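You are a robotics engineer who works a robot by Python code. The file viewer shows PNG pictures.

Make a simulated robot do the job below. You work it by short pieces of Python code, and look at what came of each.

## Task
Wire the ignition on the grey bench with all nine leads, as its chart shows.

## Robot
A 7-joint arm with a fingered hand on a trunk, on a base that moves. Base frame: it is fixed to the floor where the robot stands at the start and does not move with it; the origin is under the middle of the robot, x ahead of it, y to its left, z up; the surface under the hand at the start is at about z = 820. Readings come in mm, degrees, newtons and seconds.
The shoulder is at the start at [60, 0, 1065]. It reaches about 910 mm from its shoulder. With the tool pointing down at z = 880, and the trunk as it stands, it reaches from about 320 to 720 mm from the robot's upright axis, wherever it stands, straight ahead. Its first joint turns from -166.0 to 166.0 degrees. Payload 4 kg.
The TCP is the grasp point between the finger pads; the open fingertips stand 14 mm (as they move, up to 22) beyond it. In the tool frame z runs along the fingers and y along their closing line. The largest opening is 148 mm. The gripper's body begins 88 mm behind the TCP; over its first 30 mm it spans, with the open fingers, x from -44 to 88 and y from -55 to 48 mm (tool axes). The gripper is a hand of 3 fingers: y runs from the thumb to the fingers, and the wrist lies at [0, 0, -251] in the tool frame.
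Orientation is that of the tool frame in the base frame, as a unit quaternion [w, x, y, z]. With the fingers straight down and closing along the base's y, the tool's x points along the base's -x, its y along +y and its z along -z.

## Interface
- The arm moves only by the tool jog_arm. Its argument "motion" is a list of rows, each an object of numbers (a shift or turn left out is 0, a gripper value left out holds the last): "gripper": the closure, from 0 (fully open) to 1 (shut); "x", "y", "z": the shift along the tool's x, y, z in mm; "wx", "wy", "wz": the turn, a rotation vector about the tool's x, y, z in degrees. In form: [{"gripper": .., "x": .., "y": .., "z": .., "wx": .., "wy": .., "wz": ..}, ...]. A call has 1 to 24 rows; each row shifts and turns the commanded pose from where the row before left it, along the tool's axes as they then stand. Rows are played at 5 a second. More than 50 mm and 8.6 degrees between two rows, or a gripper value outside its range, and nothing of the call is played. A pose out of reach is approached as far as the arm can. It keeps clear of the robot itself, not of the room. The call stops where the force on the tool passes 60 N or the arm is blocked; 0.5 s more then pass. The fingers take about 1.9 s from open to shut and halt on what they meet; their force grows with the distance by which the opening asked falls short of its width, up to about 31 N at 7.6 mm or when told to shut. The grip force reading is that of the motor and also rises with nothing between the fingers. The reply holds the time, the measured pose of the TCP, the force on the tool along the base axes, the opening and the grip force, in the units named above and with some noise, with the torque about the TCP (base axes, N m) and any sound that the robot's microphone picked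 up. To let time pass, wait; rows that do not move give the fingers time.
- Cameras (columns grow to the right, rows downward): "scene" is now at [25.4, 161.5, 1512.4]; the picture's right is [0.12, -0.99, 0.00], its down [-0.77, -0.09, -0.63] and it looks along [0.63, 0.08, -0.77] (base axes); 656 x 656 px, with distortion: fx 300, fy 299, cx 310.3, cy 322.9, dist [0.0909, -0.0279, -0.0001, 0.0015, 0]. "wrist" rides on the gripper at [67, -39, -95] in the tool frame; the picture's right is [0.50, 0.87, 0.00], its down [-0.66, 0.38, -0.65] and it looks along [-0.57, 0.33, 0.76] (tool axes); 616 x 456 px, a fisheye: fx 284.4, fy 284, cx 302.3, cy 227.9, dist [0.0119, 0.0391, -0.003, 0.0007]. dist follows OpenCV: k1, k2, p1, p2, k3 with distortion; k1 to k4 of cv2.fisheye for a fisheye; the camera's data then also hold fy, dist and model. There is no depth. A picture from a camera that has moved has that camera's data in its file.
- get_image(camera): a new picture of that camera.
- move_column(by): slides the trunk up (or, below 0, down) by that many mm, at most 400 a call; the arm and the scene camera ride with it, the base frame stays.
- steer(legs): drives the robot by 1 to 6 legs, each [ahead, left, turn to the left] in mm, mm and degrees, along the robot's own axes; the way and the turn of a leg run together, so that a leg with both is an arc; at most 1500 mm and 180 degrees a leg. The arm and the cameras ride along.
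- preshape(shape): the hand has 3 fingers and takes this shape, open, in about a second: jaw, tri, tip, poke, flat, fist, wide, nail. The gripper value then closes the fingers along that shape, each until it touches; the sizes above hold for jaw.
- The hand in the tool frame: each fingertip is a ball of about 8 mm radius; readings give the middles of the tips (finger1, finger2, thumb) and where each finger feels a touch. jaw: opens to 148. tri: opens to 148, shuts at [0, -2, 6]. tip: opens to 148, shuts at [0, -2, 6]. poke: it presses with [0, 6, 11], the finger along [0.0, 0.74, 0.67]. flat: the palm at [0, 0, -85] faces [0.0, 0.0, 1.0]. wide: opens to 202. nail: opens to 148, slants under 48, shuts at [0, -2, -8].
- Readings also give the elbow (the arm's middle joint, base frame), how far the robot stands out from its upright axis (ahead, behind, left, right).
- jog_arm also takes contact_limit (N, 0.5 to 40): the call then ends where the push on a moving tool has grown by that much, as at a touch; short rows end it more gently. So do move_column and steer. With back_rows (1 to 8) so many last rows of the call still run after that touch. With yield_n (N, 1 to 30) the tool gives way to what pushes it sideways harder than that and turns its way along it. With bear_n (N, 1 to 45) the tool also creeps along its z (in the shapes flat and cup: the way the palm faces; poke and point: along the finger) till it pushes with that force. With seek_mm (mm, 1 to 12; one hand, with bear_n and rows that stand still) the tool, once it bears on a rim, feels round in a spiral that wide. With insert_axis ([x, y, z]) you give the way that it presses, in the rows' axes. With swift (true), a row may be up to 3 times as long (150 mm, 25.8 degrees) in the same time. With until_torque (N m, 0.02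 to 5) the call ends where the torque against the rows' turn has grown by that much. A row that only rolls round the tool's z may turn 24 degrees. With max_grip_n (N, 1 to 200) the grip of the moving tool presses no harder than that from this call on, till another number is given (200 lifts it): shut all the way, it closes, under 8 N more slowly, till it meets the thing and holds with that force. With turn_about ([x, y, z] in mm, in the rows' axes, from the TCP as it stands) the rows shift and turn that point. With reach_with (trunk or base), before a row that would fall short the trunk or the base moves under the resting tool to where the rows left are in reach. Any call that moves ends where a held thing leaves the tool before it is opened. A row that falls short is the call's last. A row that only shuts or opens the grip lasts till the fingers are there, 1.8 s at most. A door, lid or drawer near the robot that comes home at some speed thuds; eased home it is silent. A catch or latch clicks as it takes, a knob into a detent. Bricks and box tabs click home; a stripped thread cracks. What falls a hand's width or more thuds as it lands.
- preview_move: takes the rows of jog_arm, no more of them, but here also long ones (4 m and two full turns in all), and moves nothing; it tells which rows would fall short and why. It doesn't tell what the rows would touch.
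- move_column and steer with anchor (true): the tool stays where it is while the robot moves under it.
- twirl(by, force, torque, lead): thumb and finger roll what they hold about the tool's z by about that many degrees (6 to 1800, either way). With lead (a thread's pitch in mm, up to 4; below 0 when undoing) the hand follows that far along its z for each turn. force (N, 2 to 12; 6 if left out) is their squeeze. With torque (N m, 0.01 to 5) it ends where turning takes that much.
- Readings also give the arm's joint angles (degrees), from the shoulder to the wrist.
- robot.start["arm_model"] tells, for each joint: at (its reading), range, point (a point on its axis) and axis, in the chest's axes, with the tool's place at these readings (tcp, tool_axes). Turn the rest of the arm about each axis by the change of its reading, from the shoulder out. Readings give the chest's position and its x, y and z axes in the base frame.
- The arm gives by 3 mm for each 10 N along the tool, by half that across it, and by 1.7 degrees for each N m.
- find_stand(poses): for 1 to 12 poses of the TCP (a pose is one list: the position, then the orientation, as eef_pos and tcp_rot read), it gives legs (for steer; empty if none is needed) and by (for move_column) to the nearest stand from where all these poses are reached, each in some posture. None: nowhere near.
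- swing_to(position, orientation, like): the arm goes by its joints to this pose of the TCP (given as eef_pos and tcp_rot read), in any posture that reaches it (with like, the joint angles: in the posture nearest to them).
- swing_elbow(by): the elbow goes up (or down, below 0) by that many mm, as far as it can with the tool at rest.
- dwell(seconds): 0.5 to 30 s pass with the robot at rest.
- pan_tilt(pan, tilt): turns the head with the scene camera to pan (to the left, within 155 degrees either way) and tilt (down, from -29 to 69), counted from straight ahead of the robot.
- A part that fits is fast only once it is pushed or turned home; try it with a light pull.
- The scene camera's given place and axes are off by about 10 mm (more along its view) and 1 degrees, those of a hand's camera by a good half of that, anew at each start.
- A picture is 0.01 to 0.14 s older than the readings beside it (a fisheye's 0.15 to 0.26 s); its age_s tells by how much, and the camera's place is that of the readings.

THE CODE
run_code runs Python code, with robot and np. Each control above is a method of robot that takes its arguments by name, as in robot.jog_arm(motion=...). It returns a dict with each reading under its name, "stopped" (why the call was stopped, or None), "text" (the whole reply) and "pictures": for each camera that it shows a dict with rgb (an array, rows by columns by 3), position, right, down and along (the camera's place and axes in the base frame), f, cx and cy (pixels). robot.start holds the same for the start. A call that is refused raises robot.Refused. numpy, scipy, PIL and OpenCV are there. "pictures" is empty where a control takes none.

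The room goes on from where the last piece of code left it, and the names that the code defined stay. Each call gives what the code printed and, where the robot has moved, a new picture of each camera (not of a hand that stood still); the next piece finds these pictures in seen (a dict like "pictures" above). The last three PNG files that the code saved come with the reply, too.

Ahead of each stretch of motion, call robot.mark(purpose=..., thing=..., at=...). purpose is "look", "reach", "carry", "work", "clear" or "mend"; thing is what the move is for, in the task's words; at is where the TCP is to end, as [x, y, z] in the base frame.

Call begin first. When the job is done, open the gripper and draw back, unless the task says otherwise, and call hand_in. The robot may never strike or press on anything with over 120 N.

Request:
begin()

```text
The code runs in /workdir/runs/start0.
clock: 0.0
eef_pos: [408.6, 227.8, 1125.9]
tcp_rot: [0.001, 0.0, 1.0, -0.001]
force: [-0.2, 0.1, 0.2]
moment: [0.0, 0.01, -0.01]
gripper_width: 147.9
finger_force: 0.0
shape: jaw
fingertips: [[70.6, 41.7, 6.1], [-71.2, 40.7, 6.4], [0.7, -81.9, 5.6]]
joint angles: [-45.0, 9.7, -13.9, 89.4, 2.3, 81.2, -59.0]
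elbow: [131.9, 58.5, 1391.3]
trunk travel left (down, up): [-500.0, 90.0]
robot x, y, heading: [0.3, -1.7, 0.3]
stands out: [492.0, 285.0, 336.0, 261.0]
chest position: [0.4, 0.1, 1064.0]
chest axes: [[1.0, 0.0, 0.0], [0.0, 1.0, -0.0001], [0.0, 0.0001, 1.0]]
head pan, tilt: [6.9, 50.7]
at 0 s; pictures: scene, wrist
```

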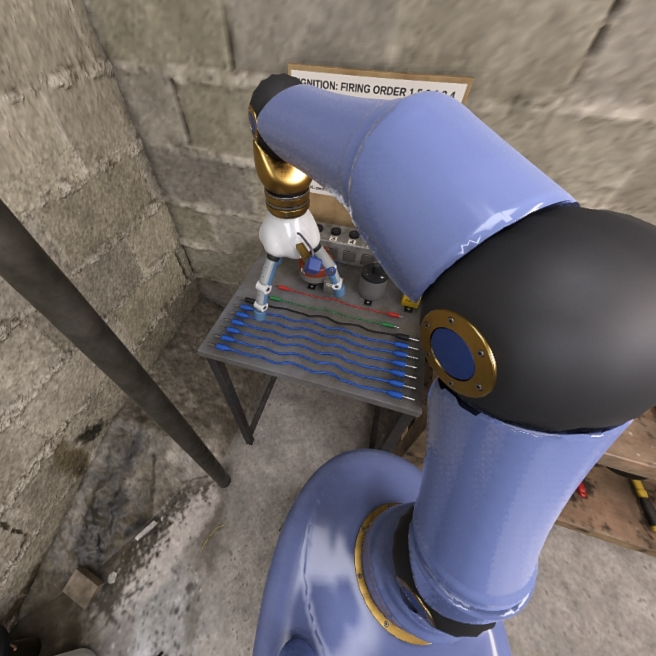

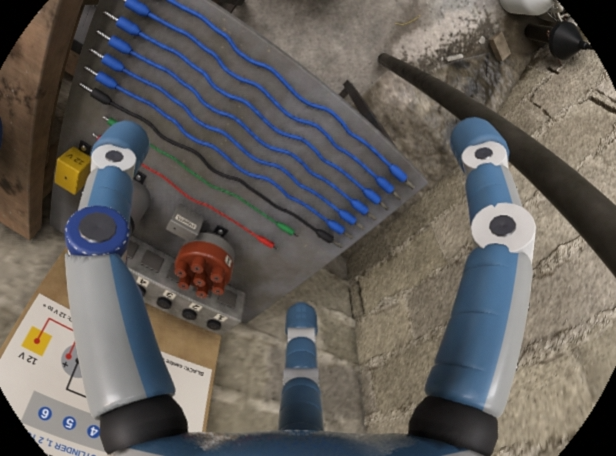

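```python
import json, cv2
from PIL import Image
s=robot.start
print(s.keys())
print(s['text'])
print(s['arm_model'])
for k,p in s['pictures'].items():
    print(k,{a:(b if a!='rgb' else b.shape) for a,b in p.items()})
def save(img,name,box=None,scale=1):
    im=img if box is None else img[box[1]:box[3],box[0]:box[2]]
    im=cv2.resize(im,None,fx=scale,fy=scale,interpolation=cv2.INTER_CUBIC)
    Image.fromarray(im).save(name)
save(s['pictures']['scene']['rgb'],'a.png',(180,50,480,430),3.5)
save(s['pictures']['wrist']['rgb'],'b.png',None,2.2)
```

```text
dict_keys(['stopped', 'text', 'clock', 'eef_pos', 'tcp_rot', 'force', 'moment', 'gripper_width', 'finger_force', 'shape', 'fingertips', 'joint angles', 'elbow', 'trunk travel left (down, up)', 'robot x, y, heading', 'stands out', 'chest position', 'chest axes', 'head pan, tilt', 'pictures', 'arm_model'])
clock: 0.0
eef_pos: [408.6, 227.8, 1125.9]
tcp_rot: [0.001, 0.0, 1.0, -0.001]
force: [-0.2, 0.1, 0.2]
moment: [0.0, 0.01, -0.01]
gripper_width: 147.9
finger_force: 0.0
shape: jaw
fingertips: [[70.6, 41.7, 6.1], [-71.2, 40.7, 6.4], [0.7, -81.9, 5.6]]
joint angles: [-45.0, 9.7, -13.9, 89.4, 2.3, 81.2, -59.0]
elbow: [131.9, 58.5, 1391.3]
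trunk travel left (down, up): [-500.0, 90.0]
robot x, y, heading: [0.3, -1.7, 0.3]
stands out: [492.0, 285.0, 336.0, 261.0]
chest position: [0.4, 0.1, 1064.0]
chest axes: [[1.0, 0.0, 0.0], [0.0, 1.0, -0.0001], [0.0, 0.0001, 1.0]]
head pan, tilt: [6.9, 50.7]
{'at': [-45.03, 9.69, -13.87, 89.45, 2.34, 81.15, -59.01], 'range': [[-164.0, 164.0], [-84.0, 118.0], [-147.0, 147.0], [2.0, 147.0], [-164.0, 164.0], [-115.0, 115.0], [-172.0, 172.0]], 'point': [[60.0, -0.1, -161.7], [60.0, -0.1, 0.2], [72.0, 11.9, 99.7], [130.9, 58.4, 326.0], [222.6, 115.2, 346.2], [408.9, 227.1, 312.4], [408.9, 227.1, 242.4]], 'axis': [[0.0, 0.0001, -1.0], [-0.7074, 0.7068, 0.0001], [0.1189, 0.1189, 0.9858], [-0.5198, 0.8534, -0.0402], [0.8471, 0.5087, -0.1538], [-0.5148, 0.8573, 0.0001], [0.0, 0.0001, -1.0]], 'slides': [False, False, False, False, False, False, False], 'tcp': [408.9, 227.1, 61.7], 'tool_axes': [[-1.0, 0.0, 0.0], [0.0, 1.0, 0.0001], [0.0, 0.0001, -1.0]]}
scene {'position': array([  25.4,  161.5, 1512.4]), 'right': array([ 1.203e-01, -9.927e-01,  1.000e-04]), 'down': array([-0.7683, -0.0932, -0.6332]), 'along': array([ 0.6286,  0.0761, -0.774 ]), 'f': 300.0, 'cx': 310.3, 'cy': 322.9, 'fy': 299.0, 'dist': array([ 0.0909, -0.0279, -0.0001,  0.0015,  0.    ]), 'model': 'radial', 'age_s': 0.052, 'rgb': (656, 656, 3)}
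wrist {'position': array([ 341.7,  187.9, 1220.1]), 'right': array([-5.005e-01,  8.657e-01,  3.000e-04]), 'down': array([0.6548, 0.3783, 0.6544]), 'along': array([ 0.5664,  0.3276, -0.7562]), 'f': 284.4, 'cx': 302.3, 'cy': 227.9, 'fy': 284.0, 'dist': array([ 0.0119,  0.0391, -0.003 ,  0.0007]), 'model': 'fisheye', 'age_s': 0.226, 'rgb': (456, 616, 3)}
at 0 s; pictures: a.png, b.png
```

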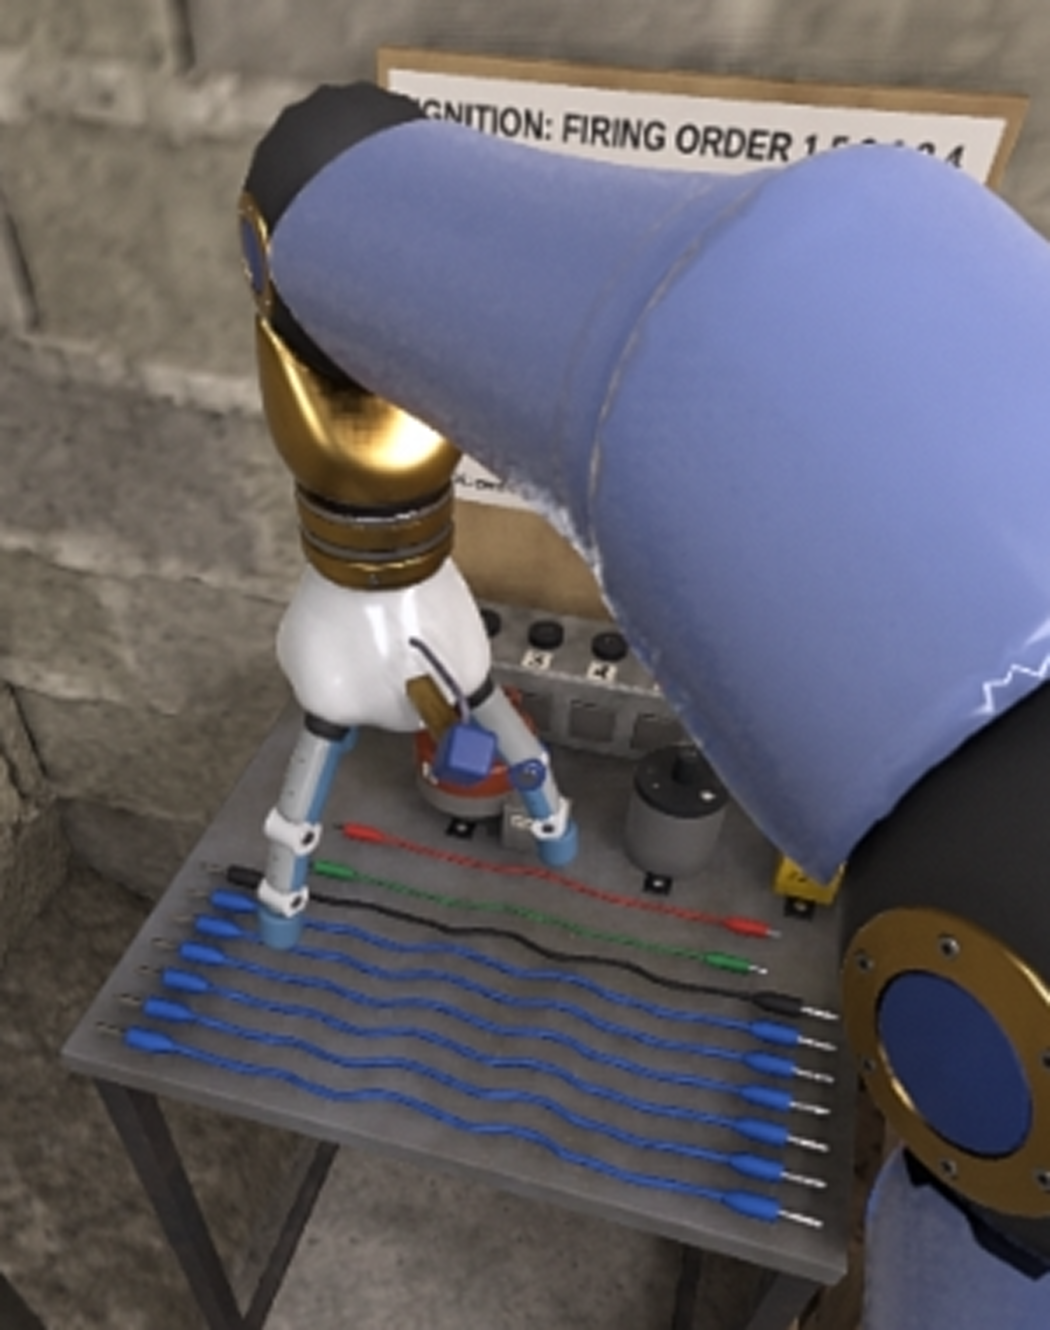

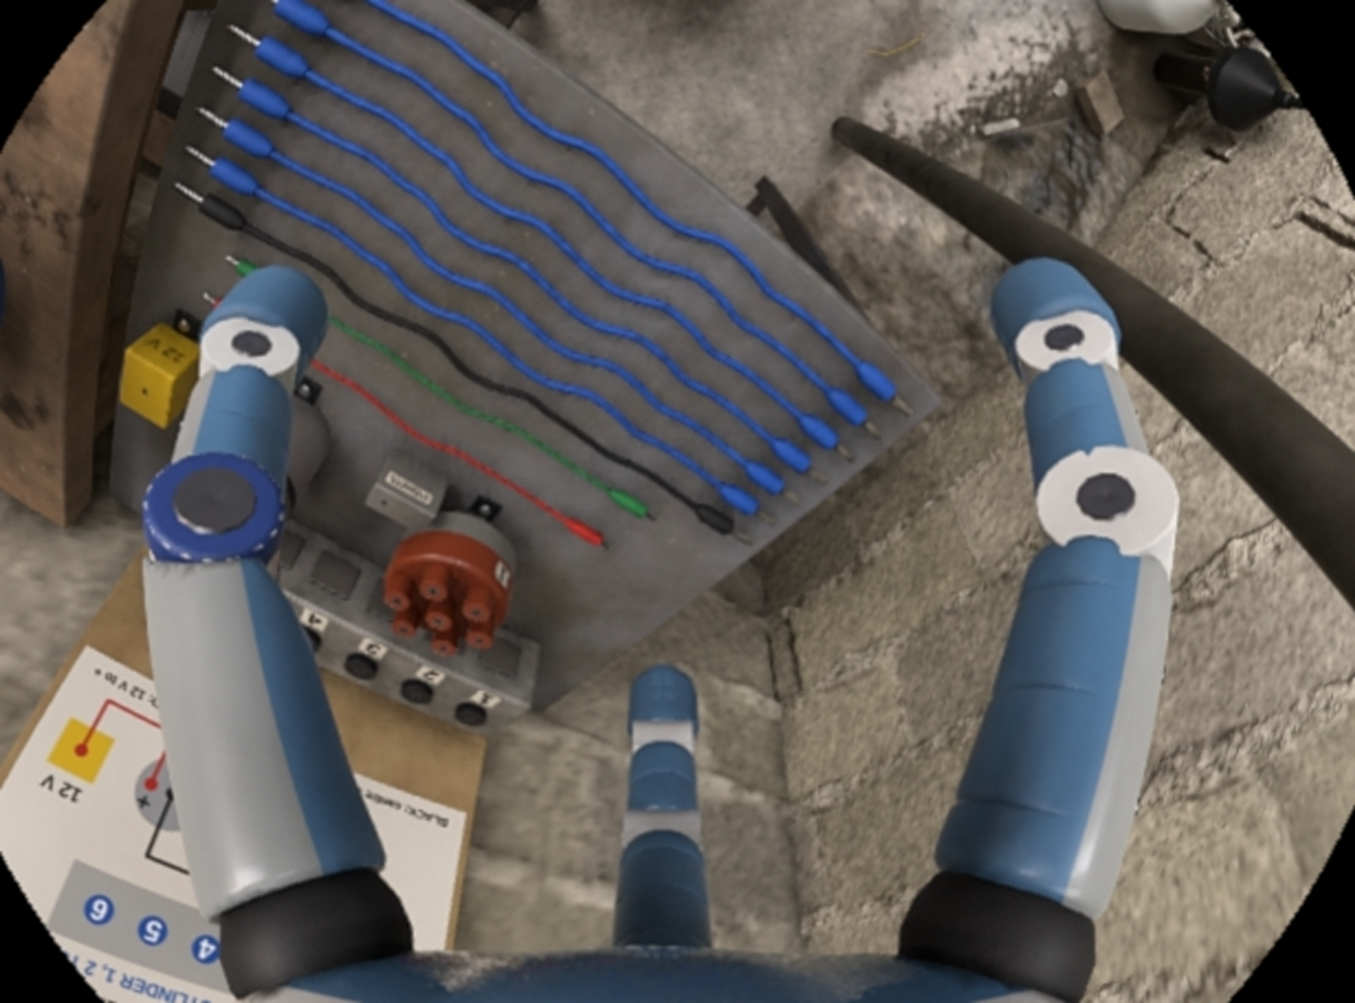

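```python
from scipy.spatial.transform import Rotation as Rot
def Kmat(p): return np.array([[p['f'],0,p['cx']],[0,p['fy'],p['cy']],[0,0,1.]])
def Rcam(p):
    R=np.array([p['right'],p['down'],p['along']],float).T
    u,_,vt=np.linalg.svd(R); return u@vt
def proj(p,P):
    P=np.asarray(P,float); sh=P.shape[:-1]
    X=(P.reshape(-1,3)-p['position'])@Rcam(p)
    d=p['dist']
    if p['model']=='fisheye':
        r=np.hypot(X[:,0],X[:,1])+1e-12; th=np.arctan2(r,X[:,2])
        td=th*(1+d[0]*th**2+d[1]*th**4+d[2]*th**6+d[3]*th**8)
        x=X[:,0]/r*td; y=X[:,1]/r*td
    else:
        z=np.maximum(X[:,2],1e-3); a=X[:,0]/z;b=X[:,1]/z;r2=np.minimum(a*a+b*b,2.8)
        k=1+d[0]*r2+d[1]*r2**2+d[4]*r2**3
        x=a*k+2*d[2]*a*b+d[3]*(r2+2*a*a); y=b*k+d[2]*(r2+2*b*b)+2*d[3]*a*b
    return np.stack([x*p['f']+p['cx'],y*p['fy']+p['cy']],-1).reshape(sh+(2,))
def ray(p,uv):
    uv=np.asarray(uv,float); d=p['dist']
    if p['model']=='fisheye':
        x=(uv[0]-p['cx'])/p['f'];y=(uv[1]-p['cy'])/p['fy'];td=np.hypot(x,y)+1e-12;th=td
        for i in range(30):
            f=th*(1+d[0]*th**2+d[1]*th**4+d[2]*th**6+d[3]*th**8)-td
            th-=f/(1+3*d[0]*th**2+5*d[1]*th**4+7*d[2]*th**6+9*d[3]*th**8)
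        v=np.array([np.sin(th)*x/td,np.sin(th)*y/td,np.cos(th)])
    else:
        q=cv2.undistortPointsIter(uv.reshape(1,1,2),Kmat(p),np.array(d),None,None,(3,50,1e-9)).ravel()
        v=np.array([q[0],q[1],1]);v/=np.linalg.norm(v)
    return Rcam(p)@v
def onz(p,uv,z):
    r=ray(p,uv);return p['position']+r*(z-p['position'][2])/r[2]
def tri(obs):
    A=np.zeros((3,3));b=np.zeros(3)
    for p,uv in obs:
        r=ray(p,uv);M=np.eye(3)-np.outer(r,r);A+=M;b+=M@p['position']
    X=np.linalg.solve(A,b)
    return X,[np.round(proj(p,X)-uv,1) for p,uv in obs]
def topdown(p,z,x0,x1,y0,y1,res=2,grid=50,name=None):
    xs=np.arange(x1,x0,-1/res);ys=np.arange(y1,y0,-1/res)
    Y,X=np.meshgrid(ys,xs);uv=proj(p,np.stack([X,Y,np.full_like(X,z)],-1)).astype(np.float32)
    im=cv2.remap(p['rgb'],uv[...,0],uv[...,1],cv2.INTER_CUBIC)
    if grid:
        ov=im.copy()
        for x in np.arange(np.ceil(x0/grid)*grid,x1,grid):
            r=int(round((x1-x)*res));cv2.line(ov,(0,r),(im.shape[1],r),(255,255,0),1);cv2.putText(im,str(int(x)),(2,r-2),0,0.45,(255,255,0),1);cv2.putText(ov,str(int(x)),(2,r-2),0,0.45,(255,255,0),1)
        for y in np.arange(np.ceil(y0/grid)*grid,y1,grid):
            c=int(round((y1-y)*res));cv2.line(ov,(c,0),(c,im.shape[0]),(255,255,0),1);cv2.putText(im,str(int(y)),(c+2,12),0,0.45,(255,255,0),1);cv2.putText(ov,str(int(y)),(c+2,12),0,0.45,(255,255,0),1)
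        im=cv2.addWeighted(im,0.7,ov,0.3,0)
    if name: Image.fromarray(im).save(name)
    return im
S0=s['pictures']['scene'];W0=s['pictures']['wrist']
topdown(S0,826,300,900,-200,500,1.8,name='a.png');topdown(W0,826,300,900,-200,500,1.8,name='b.png')
```

```text
at 0 s; pictures: a.png, b.png
```

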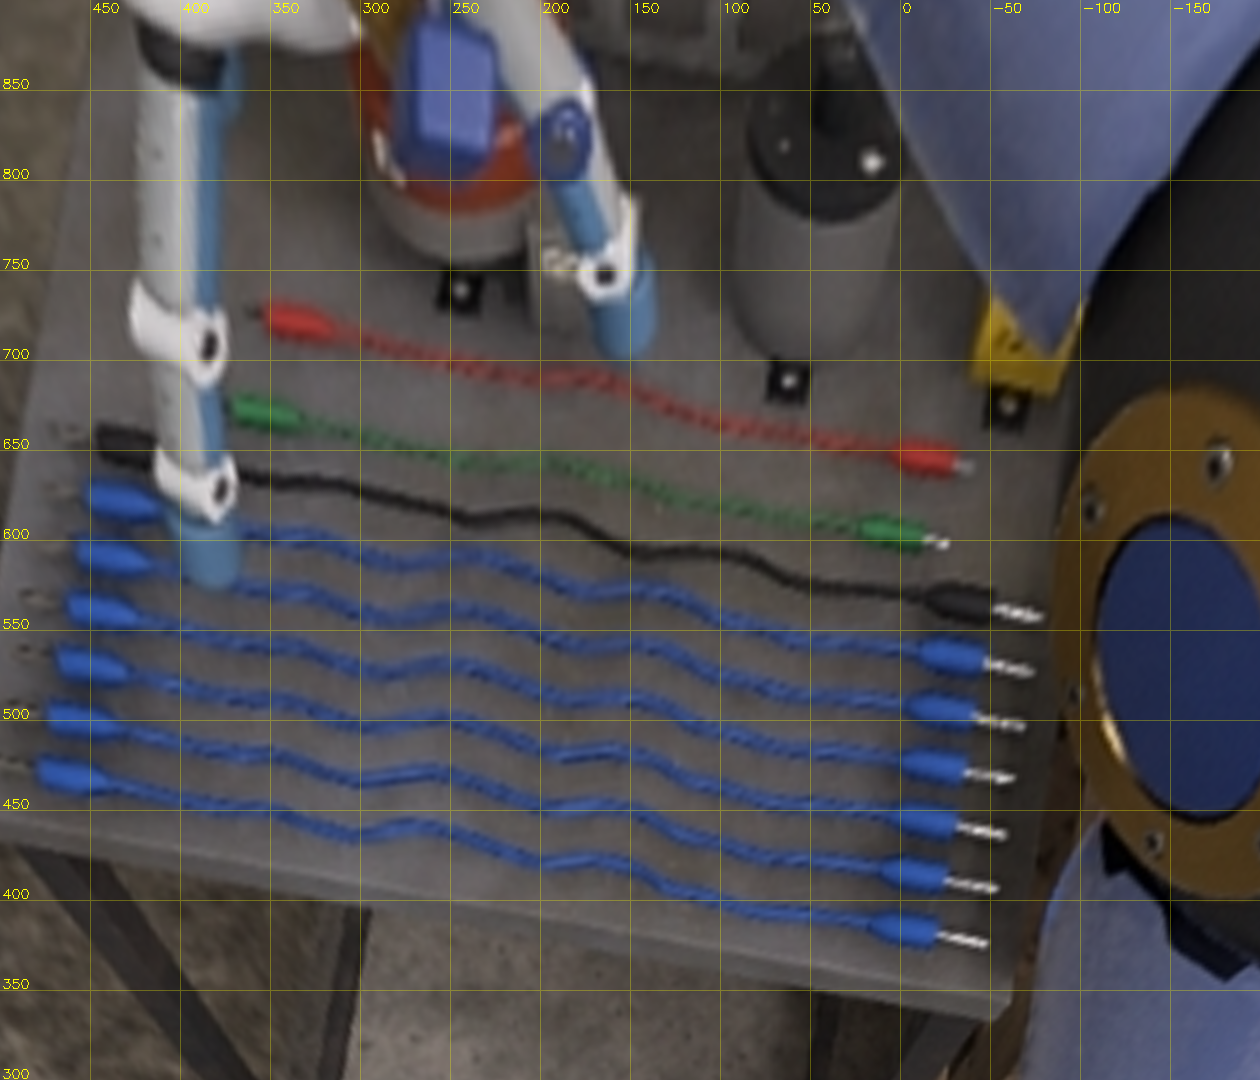

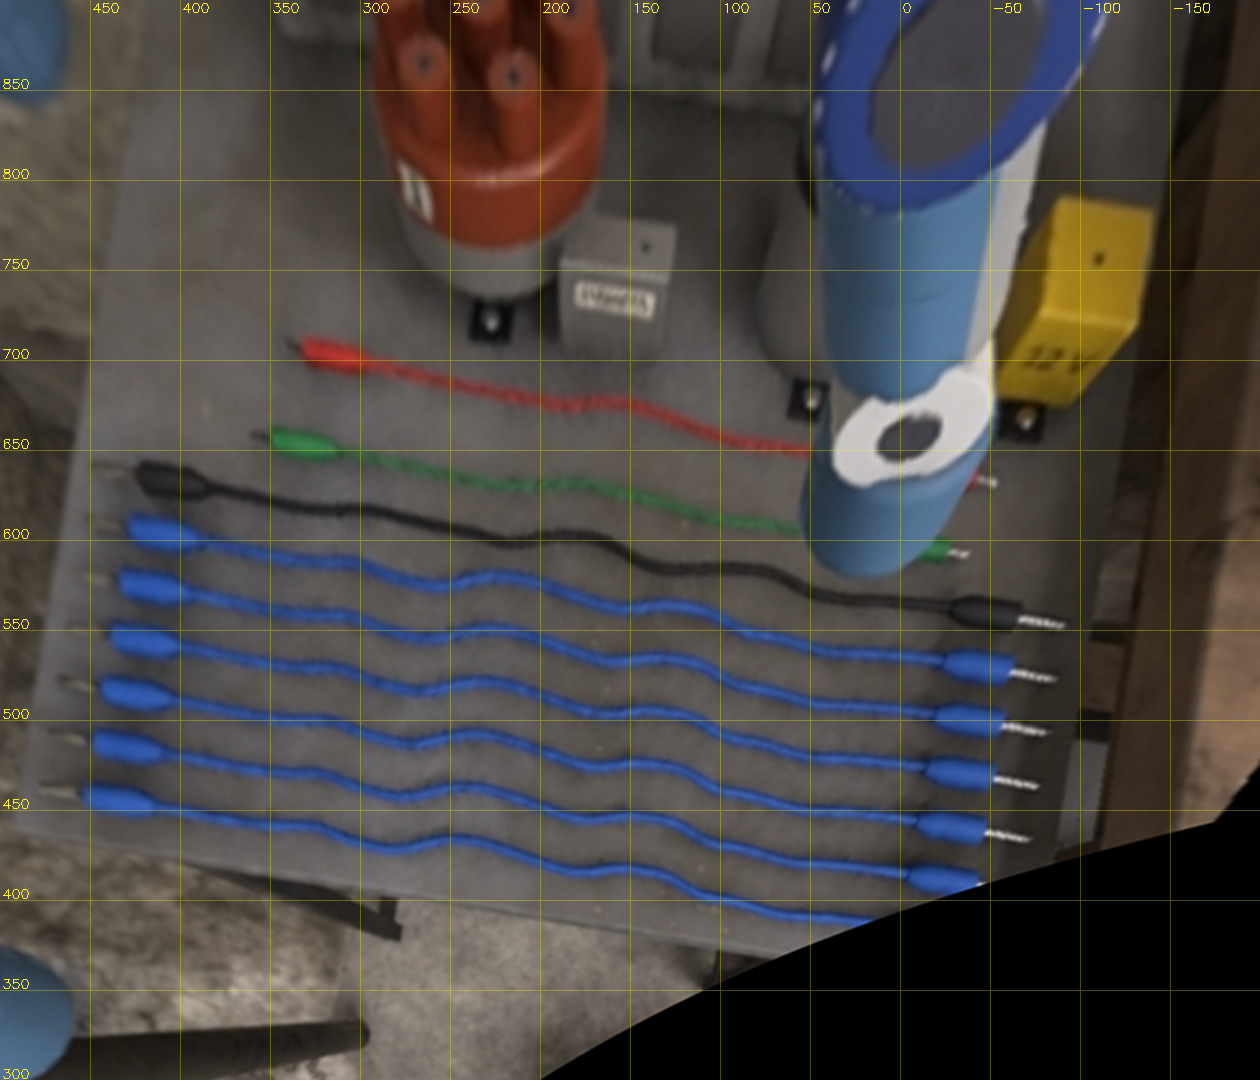

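```python
from scipy.spatial.transform import Slerp
import pickle
def q2R(q): return Rot.from_quat([q[1],q[2],q[3],q[0]]).as_matrix()
def R2q(R):
    x,y,z,w=Rot.from_matrix(R).as_quat(); return [w,x,y,z]
last=robot.start
def pose(r=None):
    r=last if r is None else r
    return np.array(r['eef_pos'],float),q2R(r['tcp_rot'])
def rows_from(poses,p0,R0,grips=None):
    rows=[]
    for i,(p,R) in enumerate(poses):
        t=R0.T@(p-p0);w=Rot.from_matrix(R0.T@R).as_rotvec(degrees=True)
        row=dict(x=float(t[0]),y=float(t[1]),z=float(t[2]),wx=float(w[0]),wy=float(w[1]),wz=float(w[2]))
        if grips is not None and grips[i] is not None: row['gripper']=float(grips[i])
        rows.append(row);p0,R0=p,R
    return rows
def line(p0,R0,p1,R1,step=40,ang=7.5,ease=True,nmin=1):
    d=np.linalg.norm(p1-p0);a=np.degrees(Rot.from_matrix(R0.T@R1).magnitude())
    n=max(nmin,int(np.ceil(max(d/step,a/ang))))
    w=np.ones(n)
    if ease and n>1: w=np.r_[0.5,np.ones(n-1),0.5]
    u=np.cumsum(w)/w.sum();rv=Rot.from_matrix(R0.T@R1).as_rotvec()
    return [(p0+(p1-p0)*k,R0@Rot.from_rotvec(rv*k).as_matrix()) for k in u]
VIEWS=[]
def keep(r,tag):
    for k,p in r['pictures'].items():
        q=dict(p);q['cam']=k;q['tag']=tag;q['tcp']=np.array(r['eef_pos']);q['R']=q2R(r['tcp_rot']);q['tips']=np.array(r['fingertips']);VIEWS.append(q)
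keep(robot.start,'start')
def brief(r):
    print({k:r[k] for k in ['stopped','clock','eef_pos','force','gripper_width','finger_force','fingertips','joint angles'] if k in r})
p0,R0=pose()
tgt=np.array([520,-100,1090.])
rows=rows_from(line(p0,R0,tgt,R0),p0,R0)
print(robot.preview_move(motion=rows)['text'])
robot.mark(purpose='look',thing='chart and sockets',at=list(tgt))
last=robot.jog_arm(motion=rows);print(last['text']);print(last['pictures'].keys())
```

```text
every row is in reach
fingertips at the last pose, as now bent (base frame): [[449.0, -59.0, 1084.0], [591.0, -59.0, 1084.0], [520.0, -182.0, 1084.0]]
clock: 2.5
eef_pos: [522.0, -100.0, 1088.2]
tcp_rot: [0.0, 0.0, 1.0, 0.0]
force: [0.8, -0.1, 0.6]
moment: [-0.03, -0.04, 0.0]
gripper_width: 147.9
finger_force: 0.0
shape: jaw
fingertips: [[70.6, 41.7, 6.1], [-71.2, 40.7, 6.4], [0.7, -81.9, 5.6]]
joint angles: [-9.3, 22.0, -29.7, 81.8, 11.0, 79.2, -110.7]
elbow: [216.3, 8.4, 1367.0]
joints allow a turn about the tool's z of: [320.0, -70.0]
trunk travel left (down, up): [-500.0, 90.0]
robot x, y, heading: [0.3, -1.7, 0.3]
stands out: [605.0, 285.0, 336.0, 261.0]
chest position: [0.4, 0.1, 1064.0]
chest axes: [[1.0, 0.0, 0.0], [0.0, 1.0, -0.0001], [0.0, 0.0001, 1.0]]
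head pan, tilt: [6.9, 50.7]
dict_keys([])
at 2 s; pictures: scene, wrist
```

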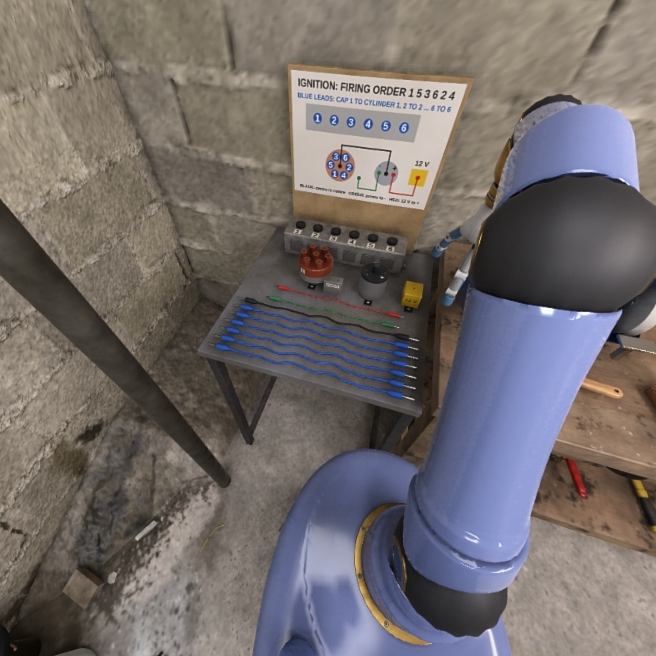

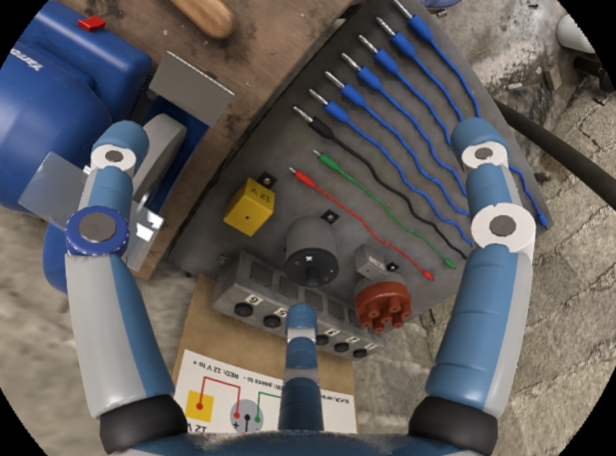

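```python
def snap(cam,tag,n=4):
    global last
    ims=[];ps=[];rs=[]
    for i in range(n):
        r=robot.get_image(camera=cam);p=r['pictures'][cam];ims.append(p['rgb'].astype(np.float32));ps.append(p);rs.append(r)
    q=dict(ps[-1]);q['rgb']=np.clip(np.mean(ims,0)+.5,0,255).astype(np.uint8)
    for k in ['position','right','down','along']: q[k]=np.mean([p[k] for p in ps],0)
    q['cam']=cam;q['tag']=tag
    if 'eef_pos' in rs[-1]:
        q['tcp']=np.mean([r['eef_pos'] for r in rs],0);q['R']=Rot.from_matrix([q2R(r['tcp_rot']) for r in rs]).mean().as_matrix();q['tips']=np.mean([r['fingertips'] for r in rs],0)
    VIEWS.append(q);return q
r=robot.get_image(camera='wrist');print(r['text'])
S1=snap('scene','v1',6);W1=snap('wrist','v1',6)
save(S1['rgb'],'a.png',(280,60,480,220),6)
save(S1['rgb'],'b.png',(270,205,440,330),7)
save(W1['rgb'],'c.png',(200,160,430,380),5.5)
```

```text
taken
at 2 s; pictures: a.png, b.png, c.png
```

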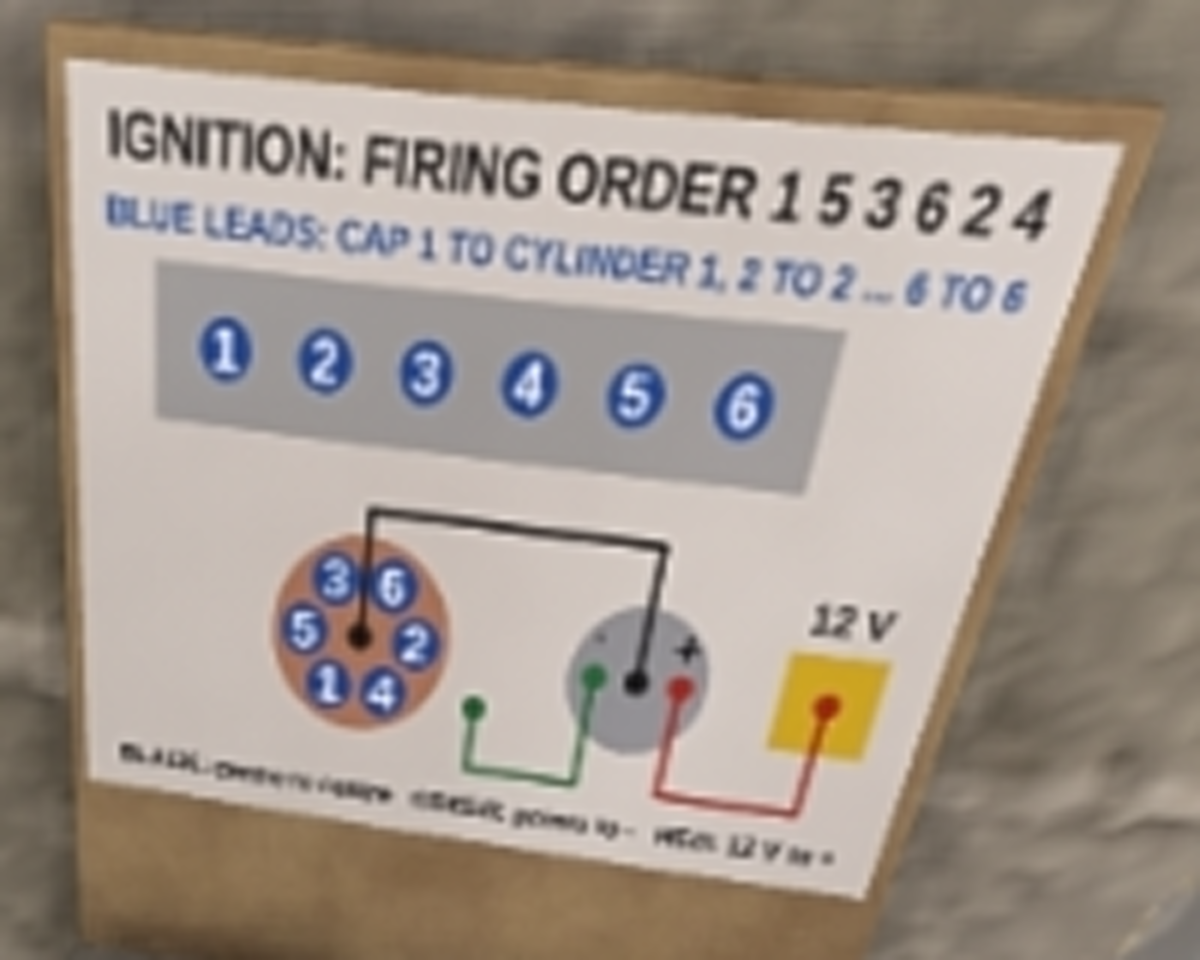

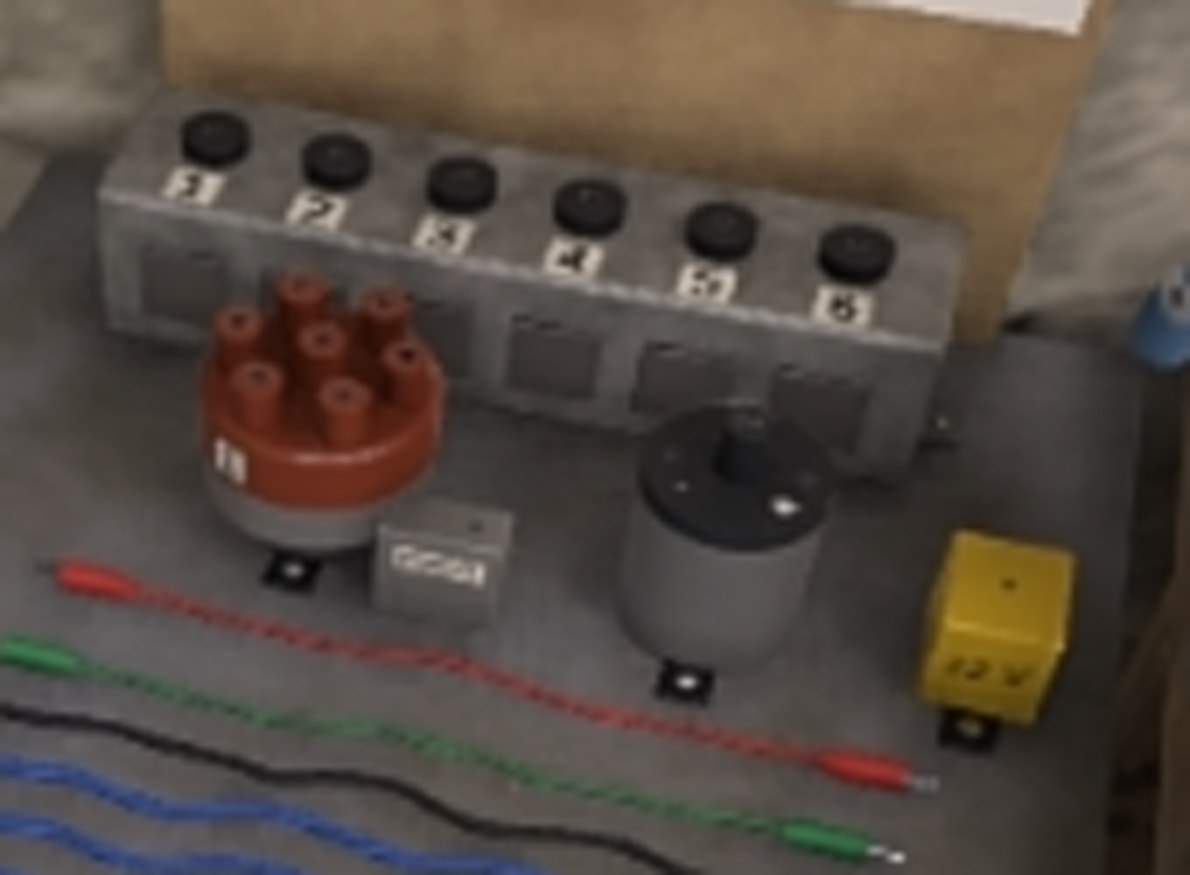

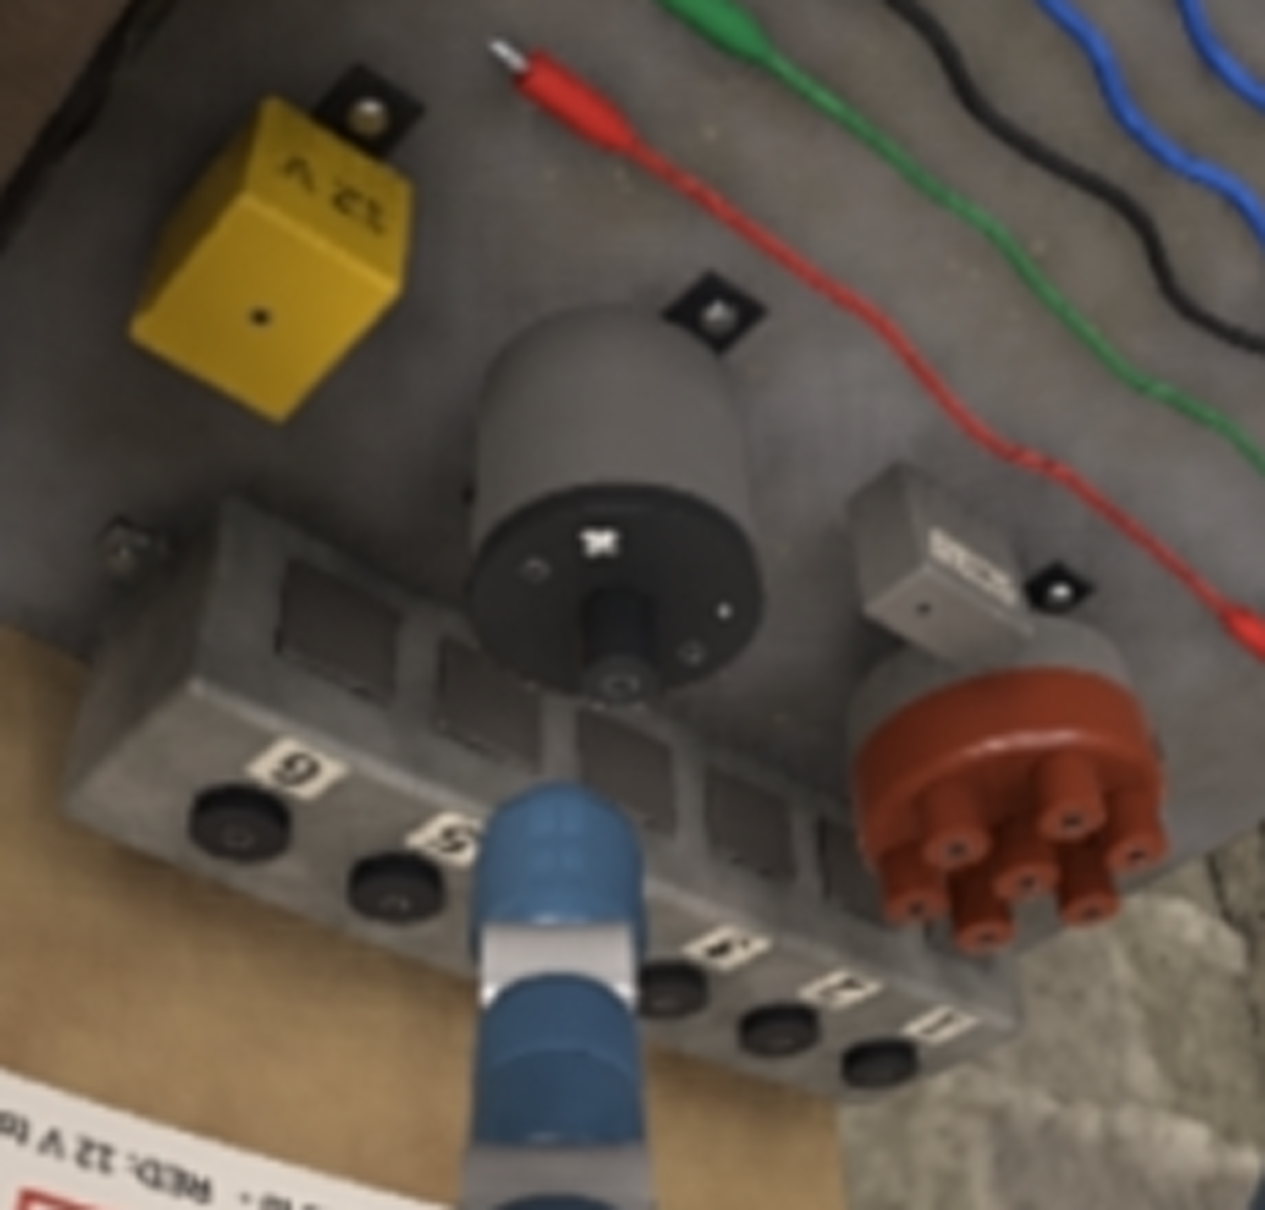

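```python
save(W0['rgb'],'a.png',(40,130,260,340),5.5)
save(W1['rgb'],'b.png',(270,0,570,290),4.2)
save(W0['rgb'],'c.png',(60,0,440,270),3.4)
```

```text
at 2 s; pictures: a.png, b.png, c.png
```

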